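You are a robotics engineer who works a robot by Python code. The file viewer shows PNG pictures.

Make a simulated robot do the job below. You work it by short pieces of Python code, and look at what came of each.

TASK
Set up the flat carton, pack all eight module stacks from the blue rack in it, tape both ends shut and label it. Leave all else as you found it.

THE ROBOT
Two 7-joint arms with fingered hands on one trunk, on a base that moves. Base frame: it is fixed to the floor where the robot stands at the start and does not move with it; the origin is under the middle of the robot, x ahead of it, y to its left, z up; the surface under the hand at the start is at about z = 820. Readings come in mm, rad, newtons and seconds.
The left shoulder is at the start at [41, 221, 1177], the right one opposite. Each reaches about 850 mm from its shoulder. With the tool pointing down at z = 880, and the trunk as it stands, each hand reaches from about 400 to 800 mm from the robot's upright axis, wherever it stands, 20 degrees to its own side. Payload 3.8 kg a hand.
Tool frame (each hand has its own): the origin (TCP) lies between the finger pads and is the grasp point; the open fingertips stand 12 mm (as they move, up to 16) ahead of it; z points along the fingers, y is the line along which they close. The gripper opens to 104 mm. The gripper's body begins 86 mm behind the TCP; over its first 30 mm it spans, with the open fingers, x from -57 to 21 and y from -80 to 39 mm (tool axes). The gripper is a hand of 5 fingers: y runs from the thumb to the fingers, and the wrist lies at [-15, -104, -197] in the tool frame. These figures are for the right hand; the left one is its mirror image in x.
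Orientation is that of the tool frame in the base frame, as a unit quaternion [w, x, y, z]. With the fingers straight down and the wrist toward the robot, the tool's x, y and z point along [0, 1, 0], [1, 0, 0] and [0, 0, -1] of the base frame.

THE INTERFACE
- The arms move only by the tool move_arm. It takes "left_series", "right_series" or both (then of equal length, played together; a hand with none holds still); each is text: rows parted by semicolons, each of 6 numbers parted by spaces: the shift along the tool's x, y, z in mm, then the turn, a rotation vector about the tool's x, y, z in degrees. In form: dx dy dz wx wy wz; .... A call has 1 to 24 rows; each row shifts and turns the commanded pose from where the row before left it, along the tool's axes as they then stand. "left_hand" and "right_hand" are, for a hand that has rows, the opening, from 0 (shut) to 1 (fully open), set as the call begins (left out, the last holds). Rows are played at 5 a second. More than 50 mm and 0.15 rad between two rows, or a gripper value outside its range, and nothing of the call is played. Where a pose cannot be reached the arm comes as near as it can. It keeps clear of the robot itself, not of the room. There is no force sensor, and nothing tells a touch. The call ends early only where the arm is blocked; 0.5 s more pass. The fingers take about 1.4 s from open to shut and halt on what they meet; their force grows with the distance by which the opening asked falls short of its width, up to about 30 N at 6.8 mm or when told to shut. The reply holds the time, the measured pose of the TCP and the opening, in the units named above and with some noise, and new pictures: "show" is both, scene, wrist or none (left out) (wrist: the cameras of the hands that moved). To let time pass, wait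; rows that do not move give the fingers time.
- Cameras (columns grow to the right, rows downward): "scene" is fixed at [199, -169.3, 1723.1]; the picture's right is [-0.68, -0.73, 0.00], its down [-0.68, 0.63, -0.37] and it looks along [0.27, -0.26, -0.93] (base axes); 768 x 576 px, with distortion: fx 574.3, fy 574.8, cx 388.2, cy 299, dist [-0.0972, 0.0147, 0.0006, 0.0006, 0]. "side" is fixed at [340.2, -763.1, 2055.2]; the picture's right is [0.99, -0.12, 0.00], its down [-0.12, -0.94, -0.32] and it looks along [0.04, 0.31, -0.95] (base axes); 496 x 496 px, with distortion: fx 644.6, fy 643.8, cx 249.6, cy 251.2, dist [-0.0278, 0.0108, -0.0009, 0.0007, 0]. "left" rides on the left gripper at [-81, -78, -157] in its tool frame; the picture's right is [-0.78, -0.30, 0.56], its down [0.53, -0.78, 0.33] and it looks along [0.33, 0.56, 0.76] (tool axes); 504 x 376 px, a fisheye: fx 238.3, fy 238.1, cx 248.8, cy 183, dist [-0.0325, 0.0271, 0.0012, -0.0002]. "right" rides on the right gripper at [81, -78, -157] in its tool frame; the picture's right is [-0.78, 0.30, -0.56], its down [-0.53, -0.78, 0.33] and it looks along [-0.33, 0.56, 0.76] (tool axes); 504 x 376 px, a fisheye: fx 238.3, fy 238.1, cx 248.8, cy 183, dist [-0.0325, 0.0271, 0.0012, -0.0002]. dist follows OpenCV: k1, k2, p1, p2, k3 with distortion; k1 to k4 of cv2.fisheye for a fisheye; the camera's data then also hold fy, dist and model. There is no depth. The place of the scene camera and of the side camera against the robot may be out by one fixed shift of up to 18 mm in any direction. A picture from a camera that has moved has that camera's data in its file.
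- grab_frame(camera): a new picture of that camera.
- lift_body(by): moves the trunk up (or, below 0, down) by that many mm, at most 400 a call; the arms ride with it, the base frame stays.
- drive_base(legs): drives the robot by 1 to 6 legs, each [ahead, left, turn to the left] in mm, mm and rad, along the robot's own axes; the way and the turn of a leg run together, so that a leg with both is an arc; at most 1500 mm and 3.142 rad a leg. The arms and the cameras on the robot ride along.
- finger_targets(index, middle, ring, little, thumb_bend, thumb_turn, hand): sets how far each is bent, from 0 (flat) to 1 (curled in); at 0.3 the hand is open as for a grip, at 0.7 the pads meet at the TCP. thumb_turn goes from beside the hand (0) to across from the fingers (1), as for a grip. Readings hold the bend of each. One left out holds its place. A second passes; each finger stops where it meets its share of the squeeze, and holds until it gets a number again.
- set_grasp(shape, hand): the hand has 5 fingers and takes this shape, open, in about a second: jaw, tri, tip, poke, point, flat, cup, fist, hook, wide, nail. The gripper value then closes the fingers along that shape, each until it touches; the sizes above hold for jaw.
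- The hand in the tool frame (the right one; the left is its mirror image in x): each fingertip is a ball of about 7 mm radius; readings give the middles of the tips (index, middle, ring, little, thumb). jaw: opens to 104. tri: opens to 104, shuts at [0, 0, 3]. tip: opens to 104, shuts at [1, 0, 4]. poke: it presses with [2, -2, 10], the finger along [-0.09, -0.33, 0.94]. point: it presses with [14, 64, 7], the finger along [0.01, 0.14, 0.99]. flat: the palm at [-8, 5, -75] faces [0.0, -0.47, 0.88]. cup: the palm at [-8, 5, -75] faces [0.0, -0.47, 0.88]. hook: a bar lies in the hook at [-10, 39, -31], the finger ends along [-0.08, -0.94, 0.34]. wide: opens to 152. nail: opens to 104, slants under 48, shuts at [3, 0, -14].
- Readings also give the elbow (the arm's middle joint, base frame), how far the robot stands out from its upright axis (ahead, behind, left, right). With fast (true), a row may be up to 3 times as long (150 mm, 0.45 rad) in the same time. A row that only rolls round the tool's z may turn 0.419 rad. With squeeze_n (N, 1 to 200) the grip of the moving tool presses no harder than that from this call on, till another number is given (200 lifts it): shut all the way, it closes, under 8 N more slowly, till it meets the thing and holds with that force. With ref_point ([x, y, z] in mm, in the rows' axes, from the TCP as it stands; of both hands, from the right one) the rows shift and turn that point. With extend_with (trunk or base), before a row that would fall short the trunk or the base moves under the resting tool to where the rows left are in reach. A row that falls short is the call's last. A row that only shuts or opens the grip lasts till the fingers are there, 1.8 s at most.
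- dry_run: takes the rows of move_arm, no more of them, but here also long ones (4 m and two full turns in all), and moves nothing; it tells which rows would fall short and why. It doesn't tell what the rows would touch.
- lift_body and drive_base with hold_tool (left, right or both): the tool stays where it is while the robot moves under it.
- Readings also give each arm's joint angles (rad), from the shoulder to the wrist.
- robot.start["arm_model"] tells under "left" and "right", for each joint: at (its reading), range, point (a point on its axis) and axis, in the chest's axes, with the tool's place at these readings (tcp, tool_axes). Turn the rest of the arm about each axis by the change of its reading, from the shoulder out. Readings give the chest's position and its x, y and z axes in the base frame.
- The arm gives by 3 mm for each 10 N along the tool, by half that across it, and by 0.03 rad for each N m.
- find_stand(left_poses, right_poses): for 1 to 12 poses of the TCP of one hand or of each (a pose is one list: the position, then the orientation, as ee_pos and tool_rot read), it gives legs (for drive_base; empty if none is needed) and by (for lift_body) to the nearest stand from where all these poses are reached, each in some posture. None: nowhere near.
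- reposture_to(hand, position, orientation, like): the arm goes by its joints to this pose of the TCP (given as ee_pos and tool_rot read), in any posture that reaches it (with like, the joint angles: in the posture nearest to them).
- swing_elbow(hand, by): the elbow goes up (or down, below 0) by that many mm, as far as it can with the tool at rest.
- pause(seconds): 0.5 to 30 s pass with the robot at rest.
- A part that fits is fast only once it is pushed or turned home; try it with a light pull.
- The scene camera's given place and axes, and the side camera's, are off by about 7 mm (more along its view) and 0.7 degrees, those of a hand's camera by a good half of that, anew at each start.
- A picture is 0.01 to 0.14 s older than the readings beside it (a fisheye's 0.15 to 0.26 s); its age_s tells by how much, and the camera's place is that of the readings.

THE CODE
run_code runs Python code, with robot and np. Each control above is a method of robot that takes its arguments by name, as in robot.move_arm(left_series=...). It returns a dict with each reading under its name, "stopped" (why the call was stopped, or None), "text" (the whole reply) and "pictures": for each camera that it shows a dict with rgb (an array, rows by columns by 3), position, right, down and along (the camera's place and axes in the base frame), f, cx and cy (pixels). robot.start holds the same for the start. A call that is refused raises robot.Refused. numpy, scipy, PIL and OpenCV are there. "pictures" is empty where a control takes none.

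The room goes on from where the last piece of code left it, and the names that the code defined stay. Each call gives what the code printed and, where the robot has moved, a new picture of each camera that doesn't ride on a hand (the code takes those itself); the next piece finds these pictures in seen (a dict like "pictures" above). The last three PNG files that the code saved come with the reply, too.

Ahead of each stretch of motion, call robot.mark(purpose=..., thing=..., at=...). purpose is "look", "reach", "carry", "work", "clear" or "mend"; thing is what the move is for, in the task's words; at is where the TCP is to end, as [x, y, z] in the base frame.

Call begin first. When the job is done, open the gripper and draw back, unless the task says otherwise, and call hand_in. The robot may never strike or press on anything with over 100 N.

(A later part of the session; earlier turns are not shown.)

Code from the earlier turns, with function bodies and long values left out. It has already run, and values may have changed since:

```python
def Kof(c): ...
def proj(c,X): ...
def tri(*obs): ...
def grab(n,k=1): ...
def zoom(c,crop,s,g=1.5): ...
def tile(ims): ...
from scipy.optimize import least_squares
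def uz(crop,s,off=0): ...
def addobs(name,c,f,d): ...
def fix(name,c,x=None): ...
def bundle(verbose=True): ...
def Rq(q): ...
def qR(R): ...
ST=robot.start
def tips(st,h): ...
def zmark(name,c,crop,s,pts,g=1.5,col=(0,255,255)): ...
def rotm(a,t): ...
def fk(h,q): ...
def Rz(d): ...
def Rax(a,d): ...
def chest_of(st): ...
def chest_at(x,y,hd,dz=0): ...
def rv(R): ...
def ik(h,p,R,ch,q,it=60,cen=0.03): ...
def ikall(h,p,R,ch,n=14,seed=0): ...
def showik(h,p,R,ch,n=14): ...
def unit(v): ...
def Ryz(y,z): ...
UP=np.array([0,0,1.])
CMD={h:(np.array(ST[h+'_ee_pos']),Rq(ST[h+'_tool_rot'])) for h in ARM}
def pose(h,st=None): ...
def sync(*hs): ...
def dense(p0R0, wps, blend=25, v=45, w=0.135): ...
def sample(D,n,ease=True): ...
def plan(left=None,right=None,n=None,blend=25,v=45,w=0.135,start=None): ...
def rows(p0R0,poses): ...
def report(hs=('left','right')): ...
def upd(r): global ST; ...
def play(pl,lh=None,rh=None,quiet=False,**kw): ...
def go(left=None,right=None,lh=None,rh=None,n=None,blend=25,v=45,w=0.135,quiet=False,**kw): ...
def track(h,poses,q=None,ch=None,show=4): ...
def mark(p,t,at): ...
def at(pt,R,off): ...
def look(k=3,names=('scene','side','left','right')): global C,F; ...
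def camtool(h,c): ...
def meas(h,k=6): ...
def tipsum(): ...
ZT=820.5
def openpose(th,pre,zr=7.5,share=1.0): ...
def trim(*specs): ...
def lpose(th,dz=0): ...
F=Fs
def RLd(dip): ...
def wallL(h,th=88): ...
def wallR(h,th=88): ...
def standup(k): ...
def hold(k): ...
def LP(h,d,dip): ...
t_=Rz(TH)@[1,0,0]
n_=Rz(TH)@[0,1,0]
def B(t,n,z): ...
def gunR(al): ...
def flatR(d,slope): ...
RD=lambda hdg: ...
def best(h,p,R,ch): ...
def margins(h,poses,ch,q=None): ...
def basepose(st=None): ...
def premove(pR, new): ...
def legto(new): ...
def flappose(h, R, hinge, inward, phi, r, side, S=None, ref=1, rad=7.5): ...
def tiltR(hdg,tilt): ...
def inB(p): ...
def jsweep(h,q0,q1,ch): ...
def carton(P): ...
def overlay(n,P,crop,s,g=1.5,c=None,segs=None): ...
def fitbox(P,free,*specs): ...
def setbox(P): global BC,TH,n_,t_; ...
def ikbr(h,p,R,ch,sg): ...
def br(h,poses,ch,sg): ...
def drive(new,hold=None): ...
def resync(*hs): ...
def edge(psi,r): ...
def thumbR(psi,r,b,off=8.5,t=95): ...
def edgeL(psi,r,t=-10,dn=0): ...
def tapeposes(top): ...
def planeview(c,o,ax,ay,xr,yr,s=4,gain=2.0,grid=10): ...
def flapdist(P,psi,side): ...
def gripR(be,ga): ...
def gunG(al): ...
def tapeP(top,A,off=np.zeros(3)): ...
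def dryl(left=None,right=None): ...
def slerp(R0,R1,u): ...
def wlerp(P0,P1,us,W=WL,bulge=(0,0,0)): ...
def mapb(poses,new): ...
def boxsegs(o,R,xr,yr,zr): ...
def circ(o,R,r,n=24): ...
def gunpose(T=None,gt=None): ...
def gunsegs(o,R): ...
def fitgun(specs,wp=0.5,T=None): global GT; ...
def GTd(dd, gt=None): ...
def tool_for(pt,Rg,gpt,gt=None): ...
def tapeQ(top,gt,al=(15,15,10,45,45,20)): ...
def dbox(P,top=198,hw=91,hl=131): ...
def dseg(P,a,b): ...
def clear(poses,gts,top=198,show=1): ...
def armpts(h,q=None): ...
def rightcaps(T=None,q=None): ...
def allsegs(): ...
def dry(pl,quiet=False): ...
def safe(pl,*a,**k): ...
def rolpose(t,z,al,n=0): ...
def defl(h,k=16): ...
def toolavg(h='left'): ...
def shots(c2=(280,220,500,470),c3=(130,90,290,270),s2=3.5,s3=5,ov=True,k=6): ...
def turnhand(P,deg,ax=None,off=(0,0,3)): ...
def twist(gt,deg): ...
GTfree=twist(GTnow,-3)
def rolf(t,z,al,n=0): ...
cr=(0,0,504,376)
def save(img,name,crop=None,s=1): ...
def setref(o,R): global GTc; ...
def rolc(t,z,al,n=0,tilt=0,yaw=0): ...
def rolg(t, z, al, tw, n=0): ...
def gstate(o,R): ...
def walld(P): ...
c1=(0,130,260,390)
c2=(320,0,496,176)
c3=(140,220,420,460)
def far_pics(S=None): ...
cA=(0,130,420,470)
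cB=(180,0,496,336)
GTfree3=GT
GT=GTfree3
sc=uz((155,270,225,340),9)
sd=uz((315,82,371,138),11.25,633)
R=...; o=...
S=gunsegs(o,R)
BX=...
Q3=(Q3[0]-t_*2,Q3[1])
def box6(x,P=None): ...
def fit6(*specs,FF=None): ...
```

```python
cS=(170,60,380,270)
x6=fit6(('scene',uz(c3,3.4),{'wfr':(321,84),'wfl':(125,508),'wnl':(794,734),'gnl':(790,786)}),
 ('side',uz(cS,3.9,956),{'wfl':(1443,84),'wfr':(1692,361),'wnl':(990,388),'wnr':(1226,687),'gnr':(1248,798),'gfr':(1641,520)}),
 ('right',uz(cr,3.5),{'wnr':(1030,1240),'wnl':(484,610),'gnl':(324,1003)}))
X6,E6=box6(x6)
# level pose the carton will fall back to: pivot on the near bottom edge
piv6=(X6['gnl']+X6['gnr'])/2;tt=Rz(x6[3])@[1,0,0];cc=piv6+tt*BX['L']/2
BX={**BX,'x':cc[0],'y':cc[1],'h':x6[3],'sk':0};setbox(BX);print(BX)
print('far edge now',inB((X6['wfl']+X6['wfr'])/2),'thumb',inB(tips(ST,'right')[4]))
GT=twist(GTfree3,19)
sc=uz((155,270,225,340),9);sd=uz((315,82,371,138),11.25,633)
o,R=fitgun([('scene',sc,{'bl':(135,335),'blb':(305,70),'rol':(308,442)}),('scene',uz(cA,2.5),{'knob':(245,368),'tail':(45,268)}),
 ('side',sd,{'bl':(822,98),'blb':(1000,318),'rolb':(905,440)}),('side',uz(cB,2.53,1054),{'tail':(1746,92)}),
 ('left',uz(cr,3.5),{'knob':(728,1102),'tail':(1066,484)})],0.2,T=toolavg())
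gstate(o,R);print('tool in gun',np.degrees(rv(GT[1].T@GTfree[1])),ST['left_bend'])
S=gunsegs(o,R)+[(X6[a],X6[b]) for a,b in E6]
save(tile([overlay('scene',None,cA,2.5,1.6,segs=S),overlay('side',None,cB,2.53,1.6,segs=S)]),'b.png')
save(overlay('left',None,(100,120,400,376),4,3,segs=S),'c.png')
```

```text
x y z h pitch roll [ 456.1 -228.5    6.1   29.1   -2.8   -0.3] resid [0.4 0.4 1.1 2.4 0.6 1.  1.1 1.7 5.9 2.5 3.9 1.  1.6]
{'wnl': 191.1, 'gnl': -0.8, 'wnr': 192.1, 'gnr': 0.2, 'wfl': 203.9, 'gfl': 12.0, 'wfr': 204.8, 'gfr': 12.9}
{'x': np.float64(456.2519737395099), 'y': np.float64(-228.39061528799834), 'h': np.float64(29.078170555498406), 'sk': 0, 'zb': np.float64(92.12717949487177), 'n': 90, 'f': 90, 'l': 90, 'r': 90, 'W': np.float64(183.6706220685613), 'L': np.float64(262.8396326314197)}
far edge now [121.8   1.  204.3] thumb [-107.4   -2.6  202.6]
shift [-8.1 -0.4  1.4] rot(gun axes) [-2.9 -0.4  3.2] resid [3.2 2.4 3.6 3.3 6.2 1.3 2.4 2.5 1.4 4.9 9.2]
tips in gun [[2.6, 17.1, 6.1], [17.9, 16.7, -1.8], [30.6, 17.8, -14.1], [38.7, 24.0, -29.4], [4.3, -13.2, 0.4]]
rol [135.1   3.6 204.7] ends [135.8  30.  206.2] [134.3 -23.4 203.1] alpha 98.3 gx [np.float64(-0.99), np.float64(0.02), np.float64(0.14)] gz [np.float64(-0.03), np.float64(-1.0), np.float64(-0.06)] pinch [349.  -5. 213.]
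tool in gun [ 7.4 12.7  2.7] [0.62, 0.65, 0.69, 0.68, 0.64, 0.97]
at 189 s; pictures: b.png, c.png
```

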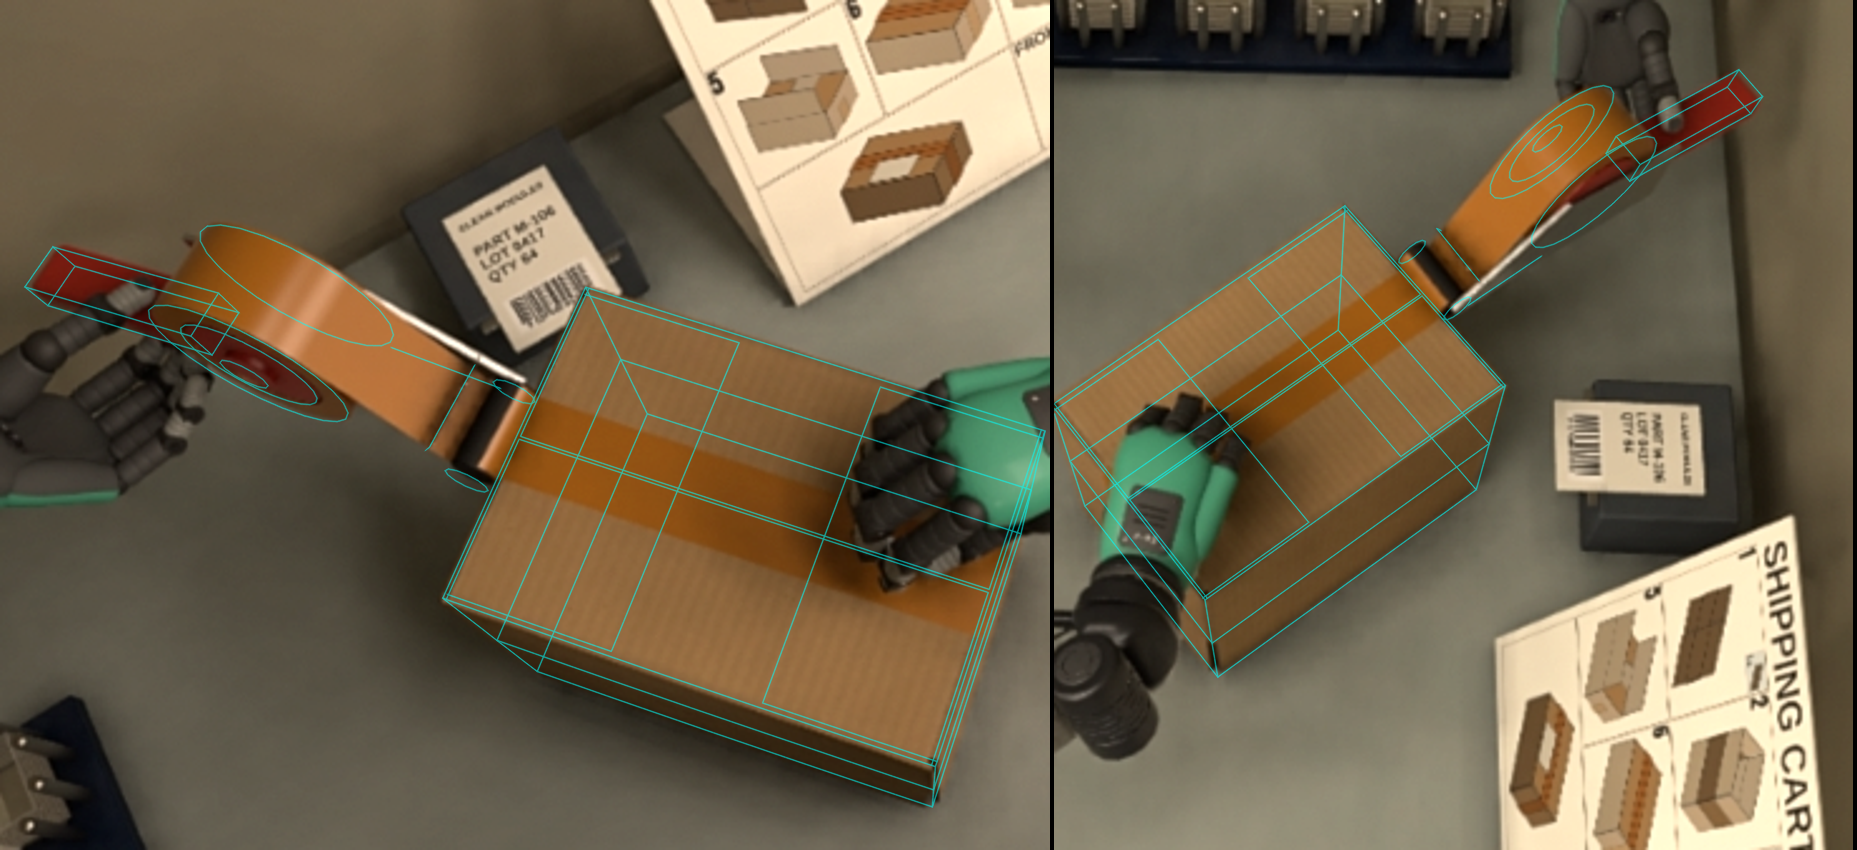

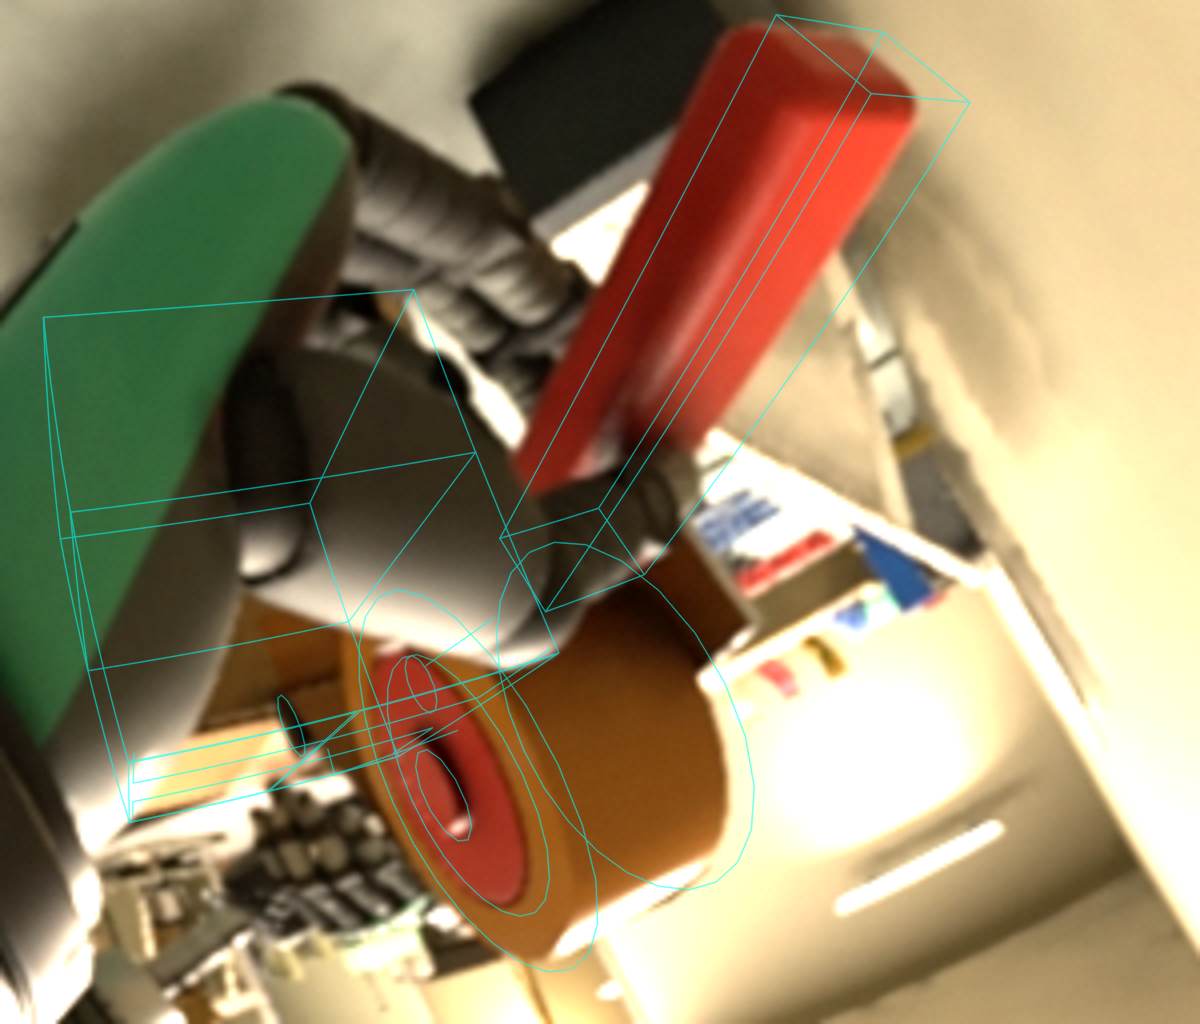

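```python
look(12,('left','scene','side','right'))
e0=(X6['wfl']+X6['wfr'])/2;ay=X6['gfl']-X6['wfl'];ay/=np.linalg.norm(ay)
save(tile([planeview(F['left'],e0,-n_,ay,(-100,60),(-20,110),6,4.0),zoom(C['left'],(145,255,205,320),12,4)]),'a.png')
```

```text
at 189 s; pictures: a.png
```

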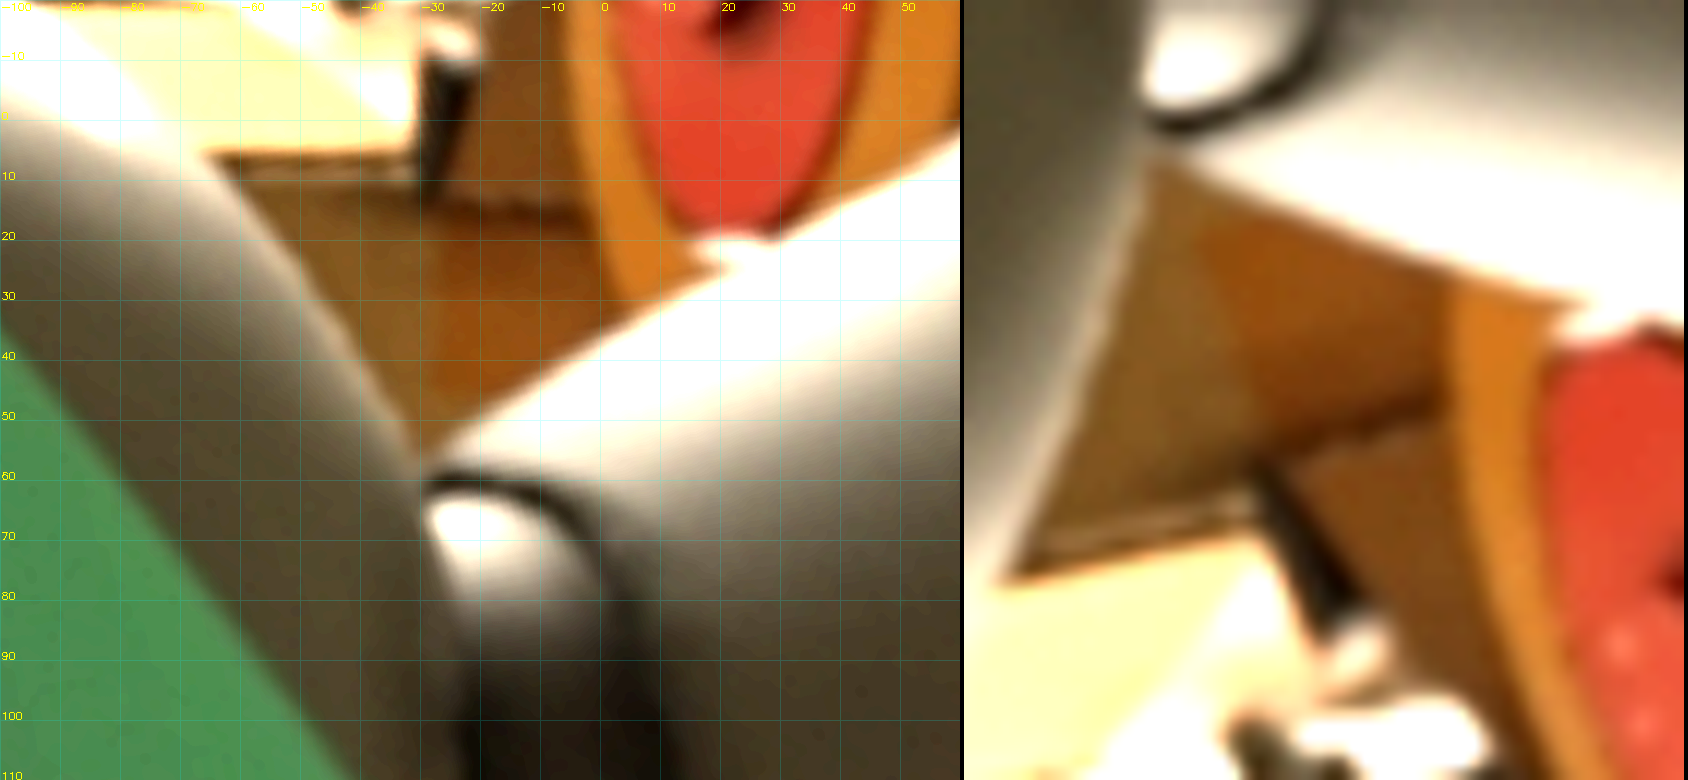

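```python
setref(o,R);GTpull=GT
Lw=[rolc(141,197,88,3,2,0),rolc(144.5,186,77,3,2,0),rolc(144.5,177,68,3,2,0)]
pl=plan(left=Lw,blend=10,v=22,w=0.07);n=len(pl['left'])
pr,Rr=CMD['right'];tgt=pr+t_*9.5+UP*2.5
pl['right']=[(pr+(tgt-pr)*min(1,(i+1)/4),Rr) for i in range(n)]
mark('mend','carton and tape on the far end wall',Lw[-1][0])
safe(pl)
look(6)
defl('left');defl('right')
far_pics()
save(tile([zoom(C['scene'],(155,270,225,340),9,2),zoom(C['side'],(315,82,371,138),11.25,2),planeview(F['left'],B(131.4,0,194),-n_,-UP,(-70,40),(-20,90),5.7,4.0)]),'d.png')
```

```text
left tcp [ 731.7  -74.  1110.4] err [-1.8  2.4  4.6] rot [-0.6  0.5  0.2] w 14.8 q [0.63, 1.67, -0.49, 1.5, 2.27, -0.84, 1.64]
right tcp [ 371.5 -271.6 1033.8] err [-2.1 -0.7  5.5] rot [-0.1  0.   0.1] w 13.0 q [1.26, 0.53, -1.17, 1.65, -0.81, 0.99, 2.0]
left give mm(t,n,z) [1.1 3.5 2.5] deg about(t,n,z) [-0.2  0.7  0.1]
right give mm(t,n,z) [-1.   1.2  4.1] deg about(t,n,z) [0.1 0.1 0.1]
at 191 s; pictures: scene, side, a.png, c.png, d.png
```

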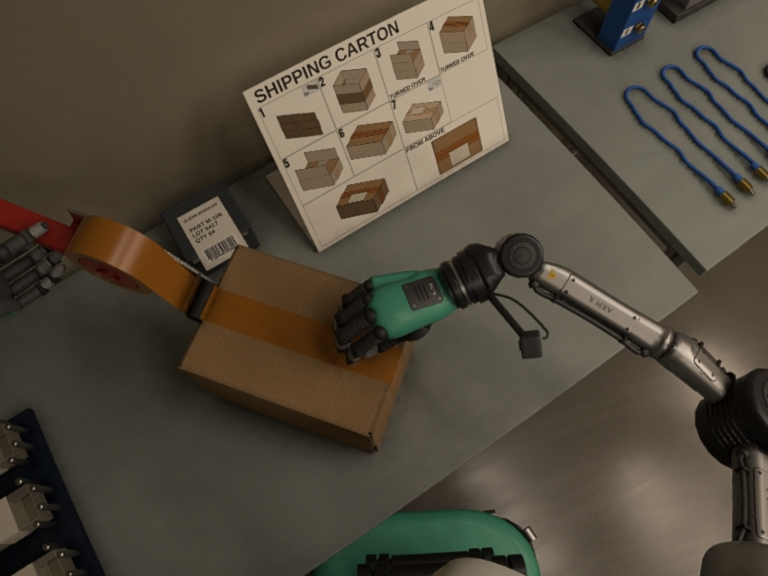

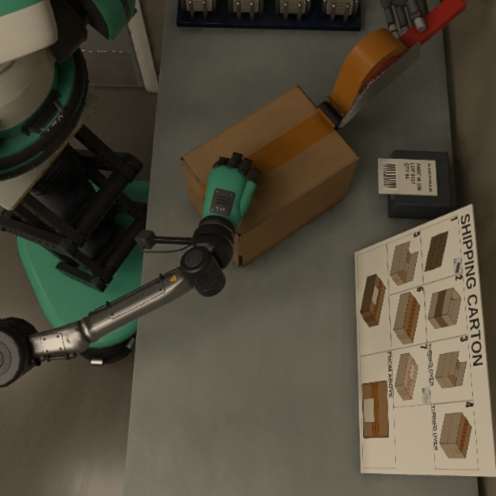

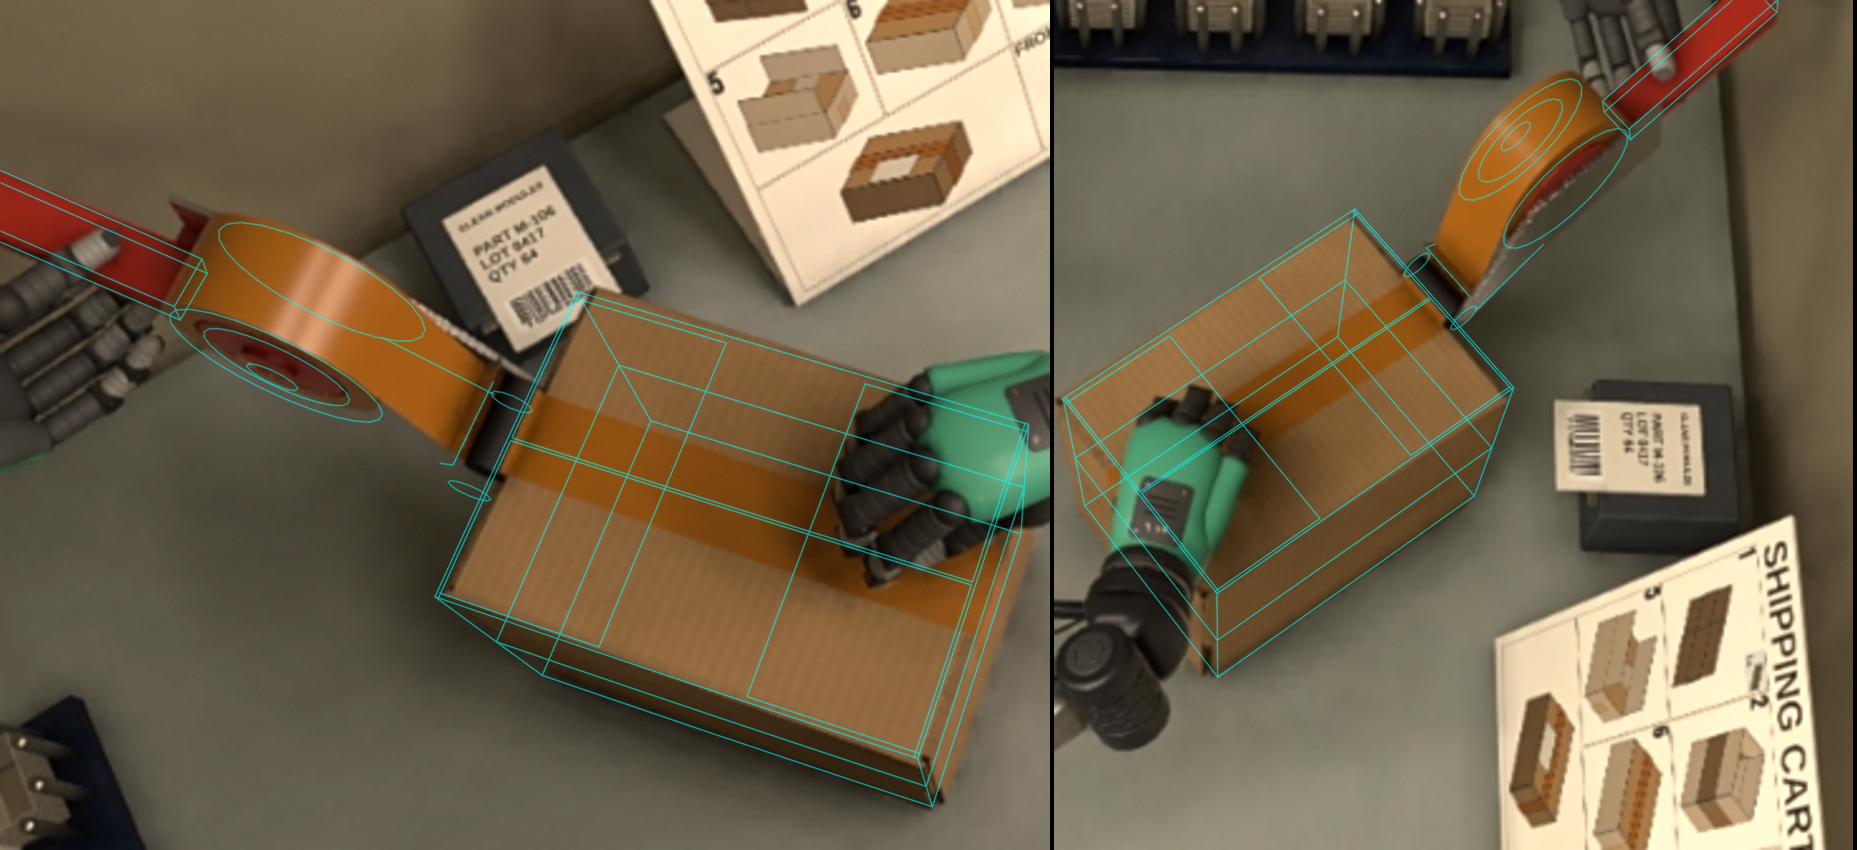

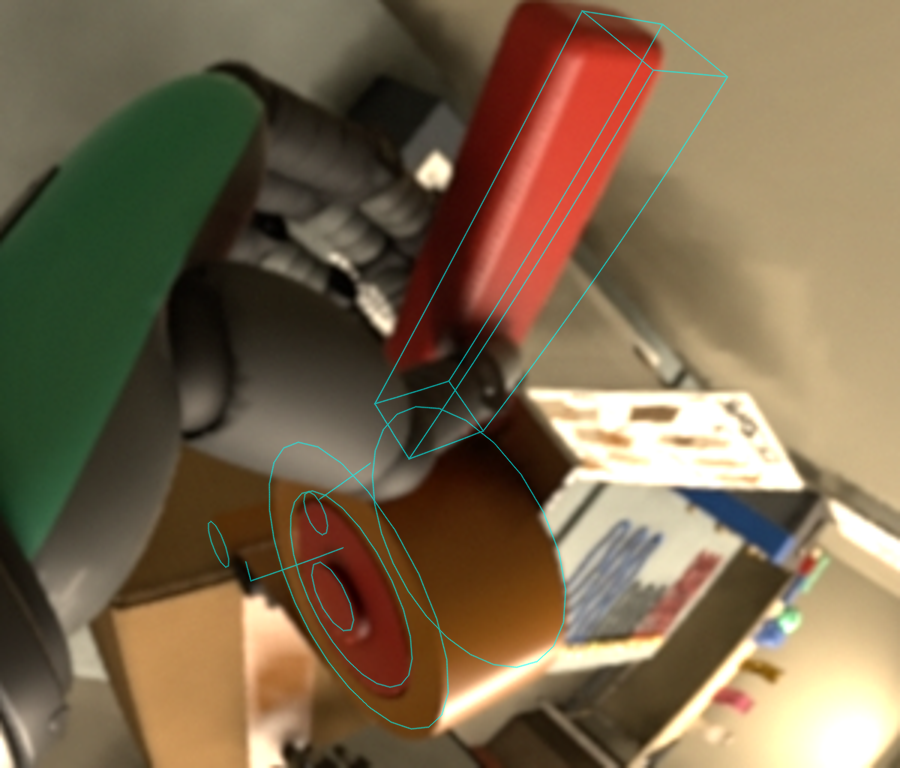

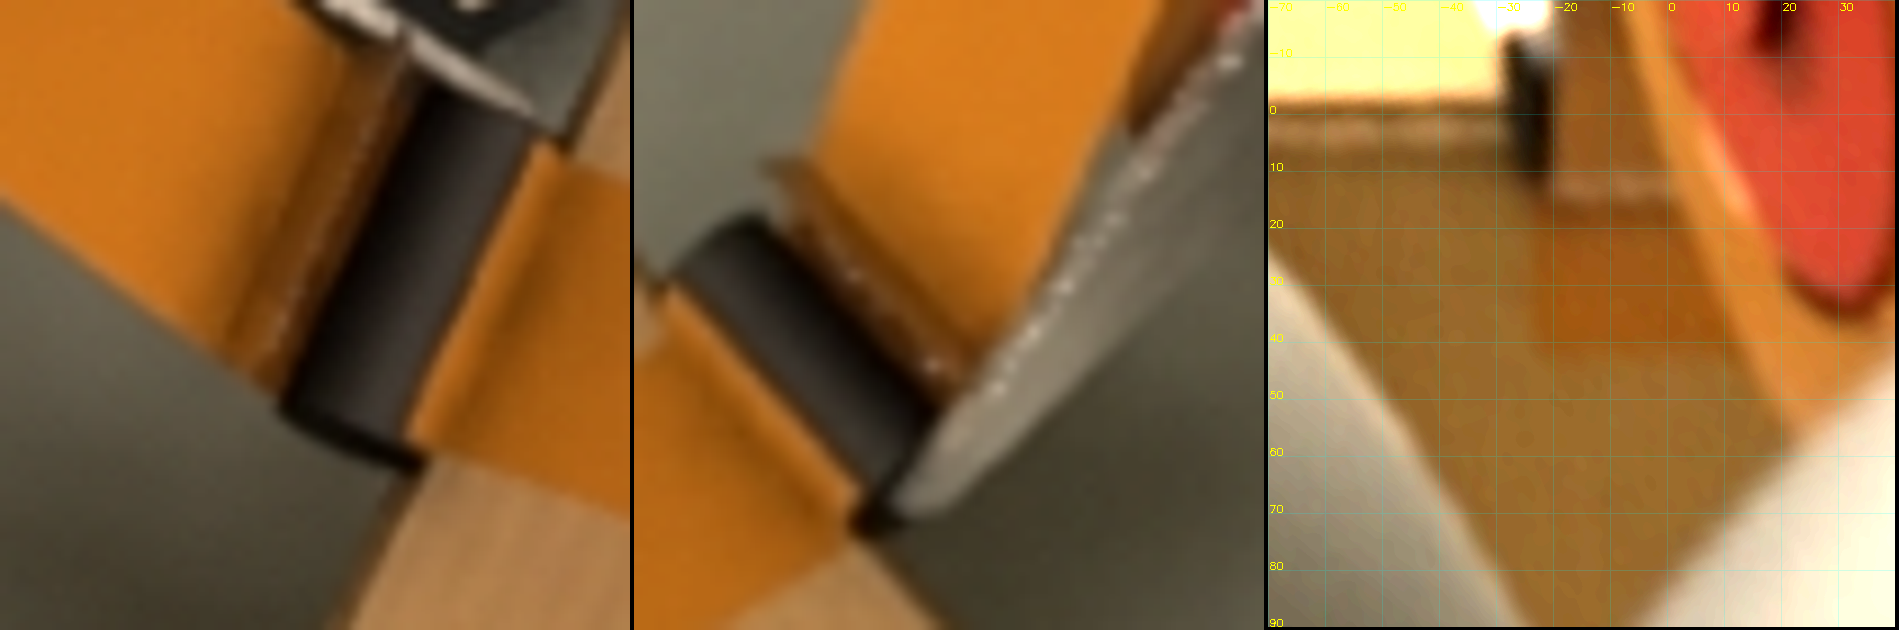

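```python
save(tile([zoom(C['scene'],c3,3.4,1.7),zoom(C['side'],cS,3.9,1.7)]),'c.png')
save(zoom(C['left'],(120,240,260,376),9,3),'b.png')
```

```text
at 191 s; pictures: c.png, b.png
```

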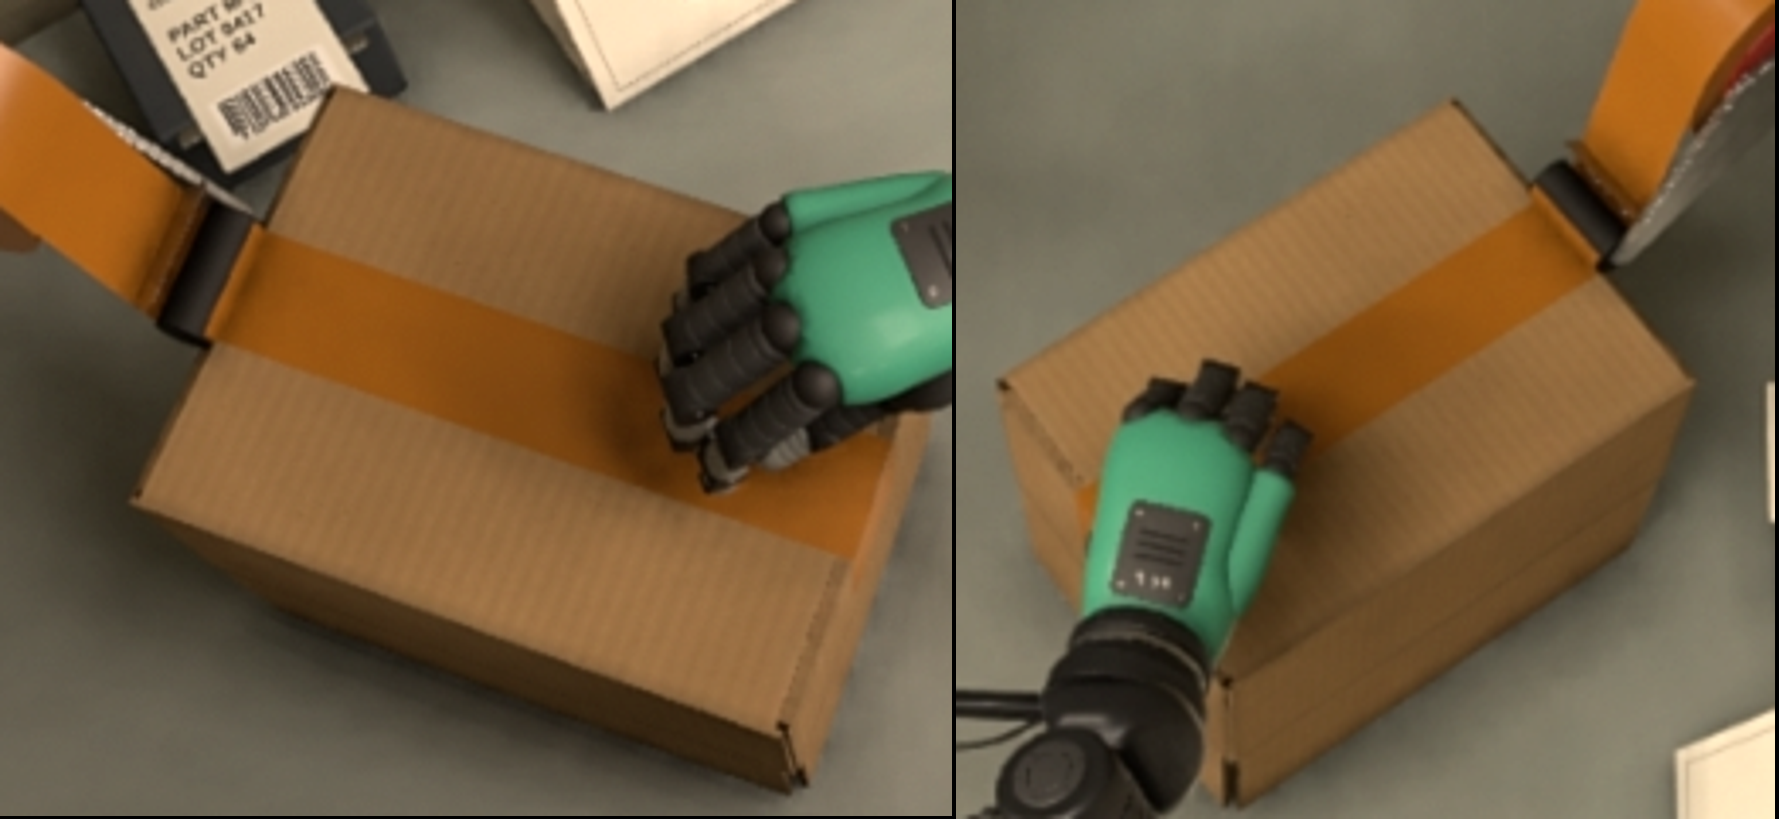

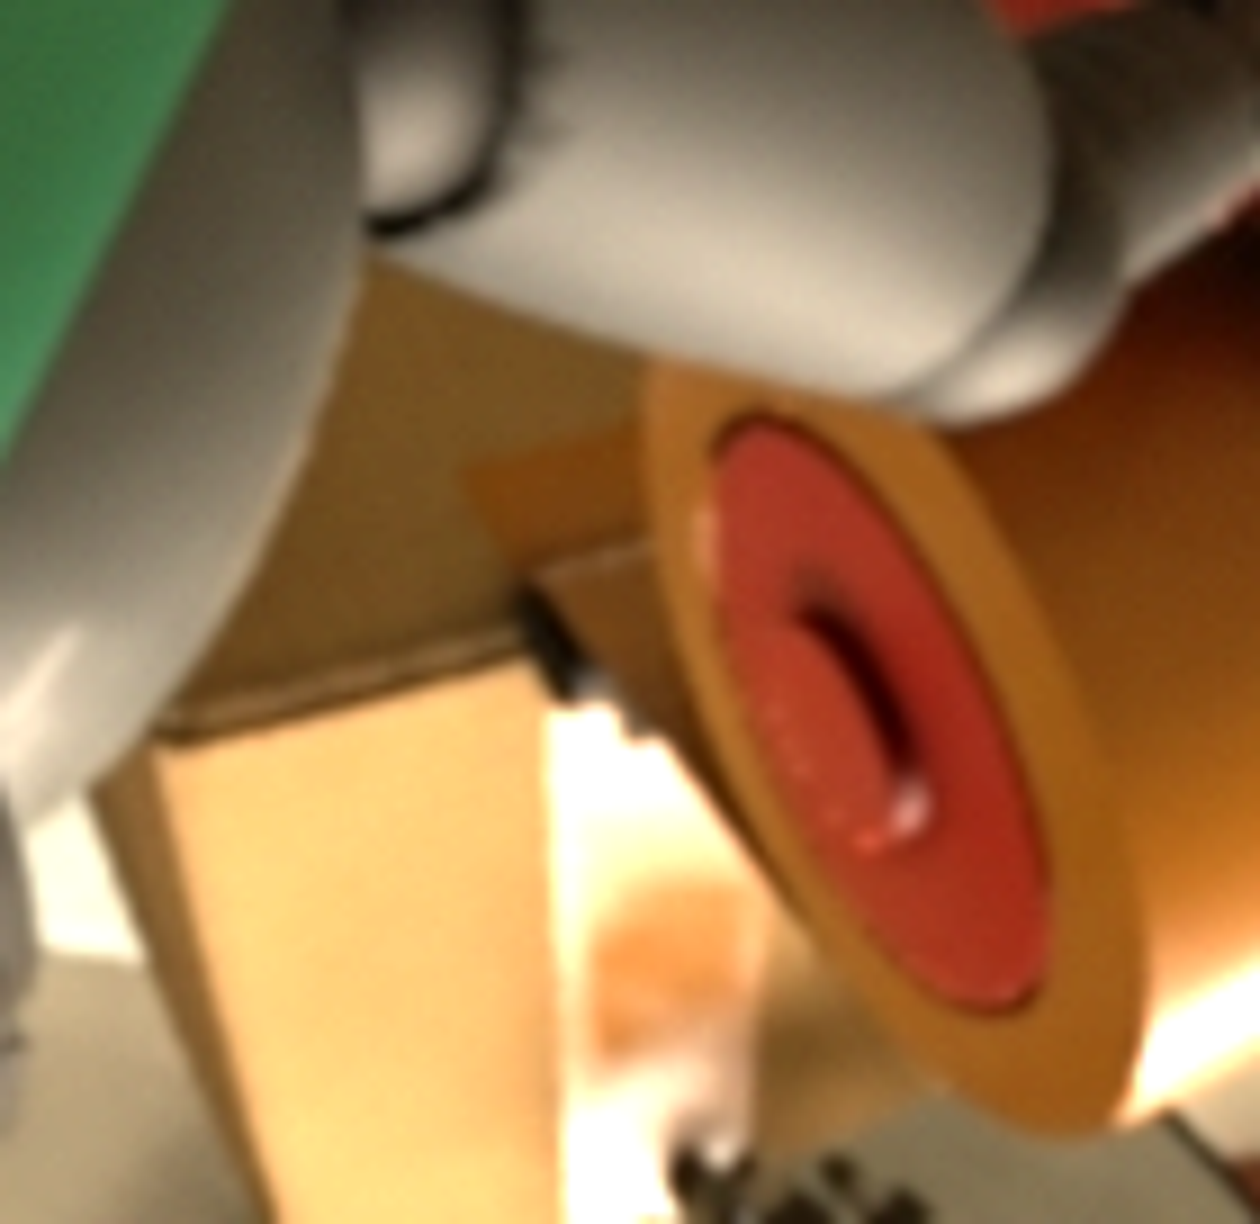

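```python
x6=fit6(('scene',uz(c3,3.4),{'wfr':(333,84),'wfl':(132,501),'wnl':(787,730),'gnl':(795,790)}),
 ('side',uz(cS,3.9,956),{'wfl':(1455,97),'wfr':(1696,381),'wnl':(997,383),'wnr':(1226,684),'gnr':(1234,806),'gfr':(1632,545)}))
BX=fitbox(BX,['x','y','h'],('scene',uz(c3,3.4),{'wfr':(333,84),'wfl':(132,501),'wnl':(787,730)}),
 ('side',uz(cS,3.9,956),{'wfl':(1455,97),'wfr':(1696,381),'wnl':(997,383),'wnr':(1226,684)}));setbox(BX)
sc=uz((155,270,225,340),9);sd=uz((315,82,371,138),11.25,633)
o,R=fitgun([('scene',sc,{'bl':(262,378),'blb':(402,42),'rol':(350,440)}),('scene',uz(cA,2.5),{'knob':(262,368)}),
 ('side',sd,{'bl':(772,168),'blb':(965,390),'rolb':(895,505)}),
 ('left',uz((100,120,400,376),3),{'knob':(338,604),'tail':(592,32)})],0.2,T=toolavg())
gstate(o,R);print('tool in gun',np.degrees(rv(GT[1].T@GTfree[1])),ST['left_bend'])
save(planeview(F['left'],B(131.4,0,194),-n_,-UP,(-110,40),(-20,90),8,4.0),'a.png')
print(inB(tips(ST,'right')[4]))
```

```text
x y z h pitch roll [ 451.5 -232.8    1.5   27.8   -0.3   -0. ] resid [0.7 1.7 1.5 3.6 0.5 1.3 0.3 2.3 5.3 2.5]
{'wnl': 192.9, 'gnl': 0.8, 'wnr': 192.9, 'gnr': 0.8, 'wfl': 194.3, 'gfl': 2.2, 'wfr': 194.3, 'gfr': 2.2}
{'x': 450.7, 'y': -233.0, 'h': 27.8, 'sk': 0.0, 'zb': 92.1, 'n': 90.0, 'f': 90.0, 'l': 90.0, 'r': 90.0, 'W': 183.7, 'L': 262.8}
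resid mm {'wfr@0': 1.5, 'wfl@1': 0.8, 'wnl@2': 1.6, 'wfl@3': 1.2, 'wfr@4': 1.1, 'wnl@5': 0.5, 'wnr@6': 2.4}
shift [2.1 6.4 2.2] rot(gun axes) [ 4.5 -0.4 -7.7] resid [1.6 1.5 1.6 3.4 3.1 1.8 3.4 1.7 4.9]
tips in gun [[0.0, 12.3, 6.4], [14.0, 13.1, -3.3], [27.1, 13.6, -16.3], [34.6, 20.4, -32.0], [7.3, -18.7, -1.3]]
rol [137.4   1.2 199.8] ends [137.2  27.7 198.4] [137.7 -25.7 201.2] alpha 76.0 gx [np.float64(-0.97), np.float64(-0.02), np.float64(-0.24)] gz [np.float64(0.01), np.float64(-1.0), np.float64(0.05)] pinch [332.   6. 289.]
tool in gun [ 2.  13.7  9.8] [0.6, 0.65, 0.7, 0.68, 0.64, 0.98]
[-95.4  -4.1 201. ]
at 191 s; pictures: a.png
```

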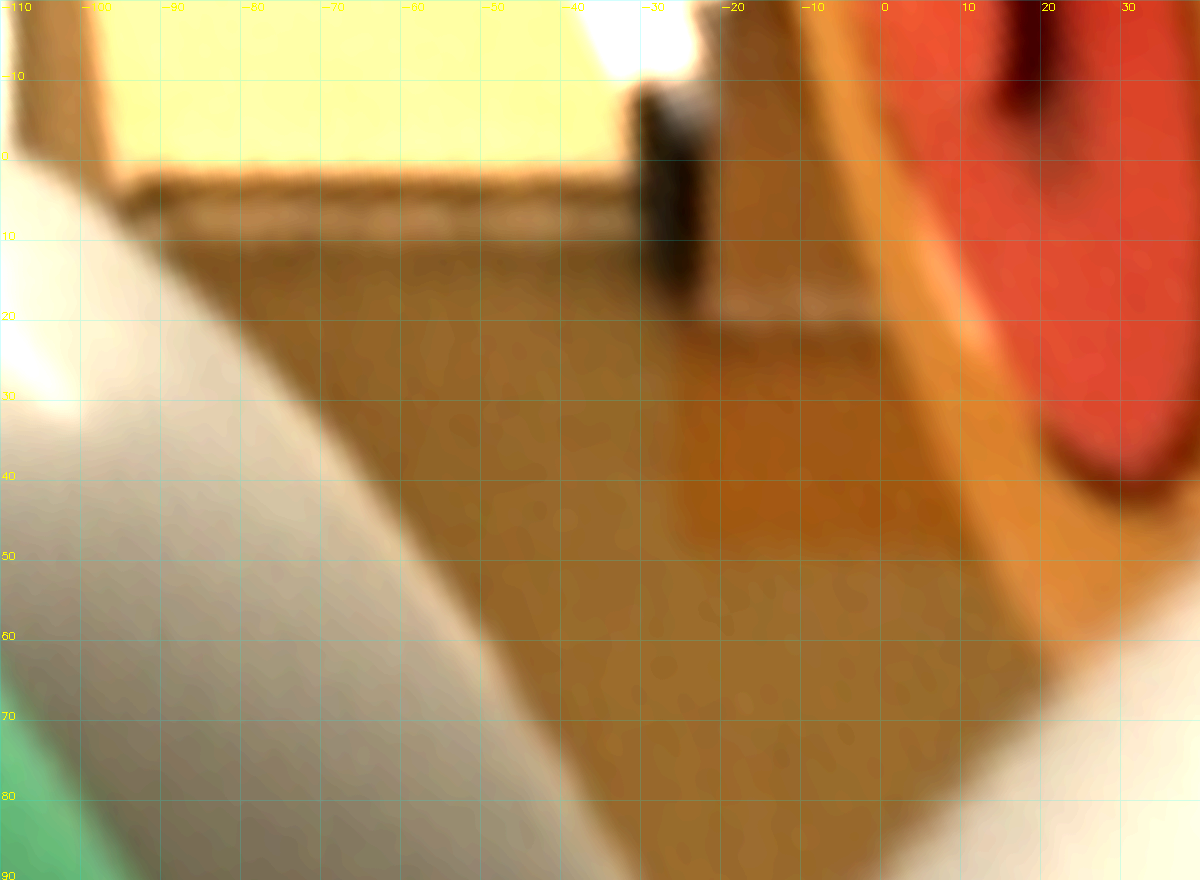

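```python
setref(o,R);GTedge=GT
P=turnhand(CMD['left'],9);P=(P[0]+t_*9,P[1])
mark('work','tape on the far end wall',P[0])
safe(plan(left=[P],v=8,w=0.05))
look(6)
defl('left');defl('right')
far_pics()
save(tile([zoom(C['scene'],(155,270,225,340),9,2),zoom(C['side'],(315,82,371,138),11.25,2),planeview(F['left'],B(131.4,0,194),-n_,-UP,(-70,40),(-20,90),5.7,4.0)]),'d.png')
```

```text
left tcp [ 739.7  -70.4 1105.8] err [-1.8  1.8  0.2] rot [-0.1  0.5 -0. ] w 14.5 q [0.65, 1.55, -0.43, 1.38, 2.24, -1.01, 1.7]
left give mm(t,n,z) [-0.4  1.3  0.4] deg about(t,n,z) [ 0.2  0.5 -0.1]
right give mm(t,n,z) [-1.5 -0.5  5.5] deg about(t,n,z) [-0.1 -0.1  0. ]
at 193 s; pictures: scene, side, a.png, c.png, d.png
```

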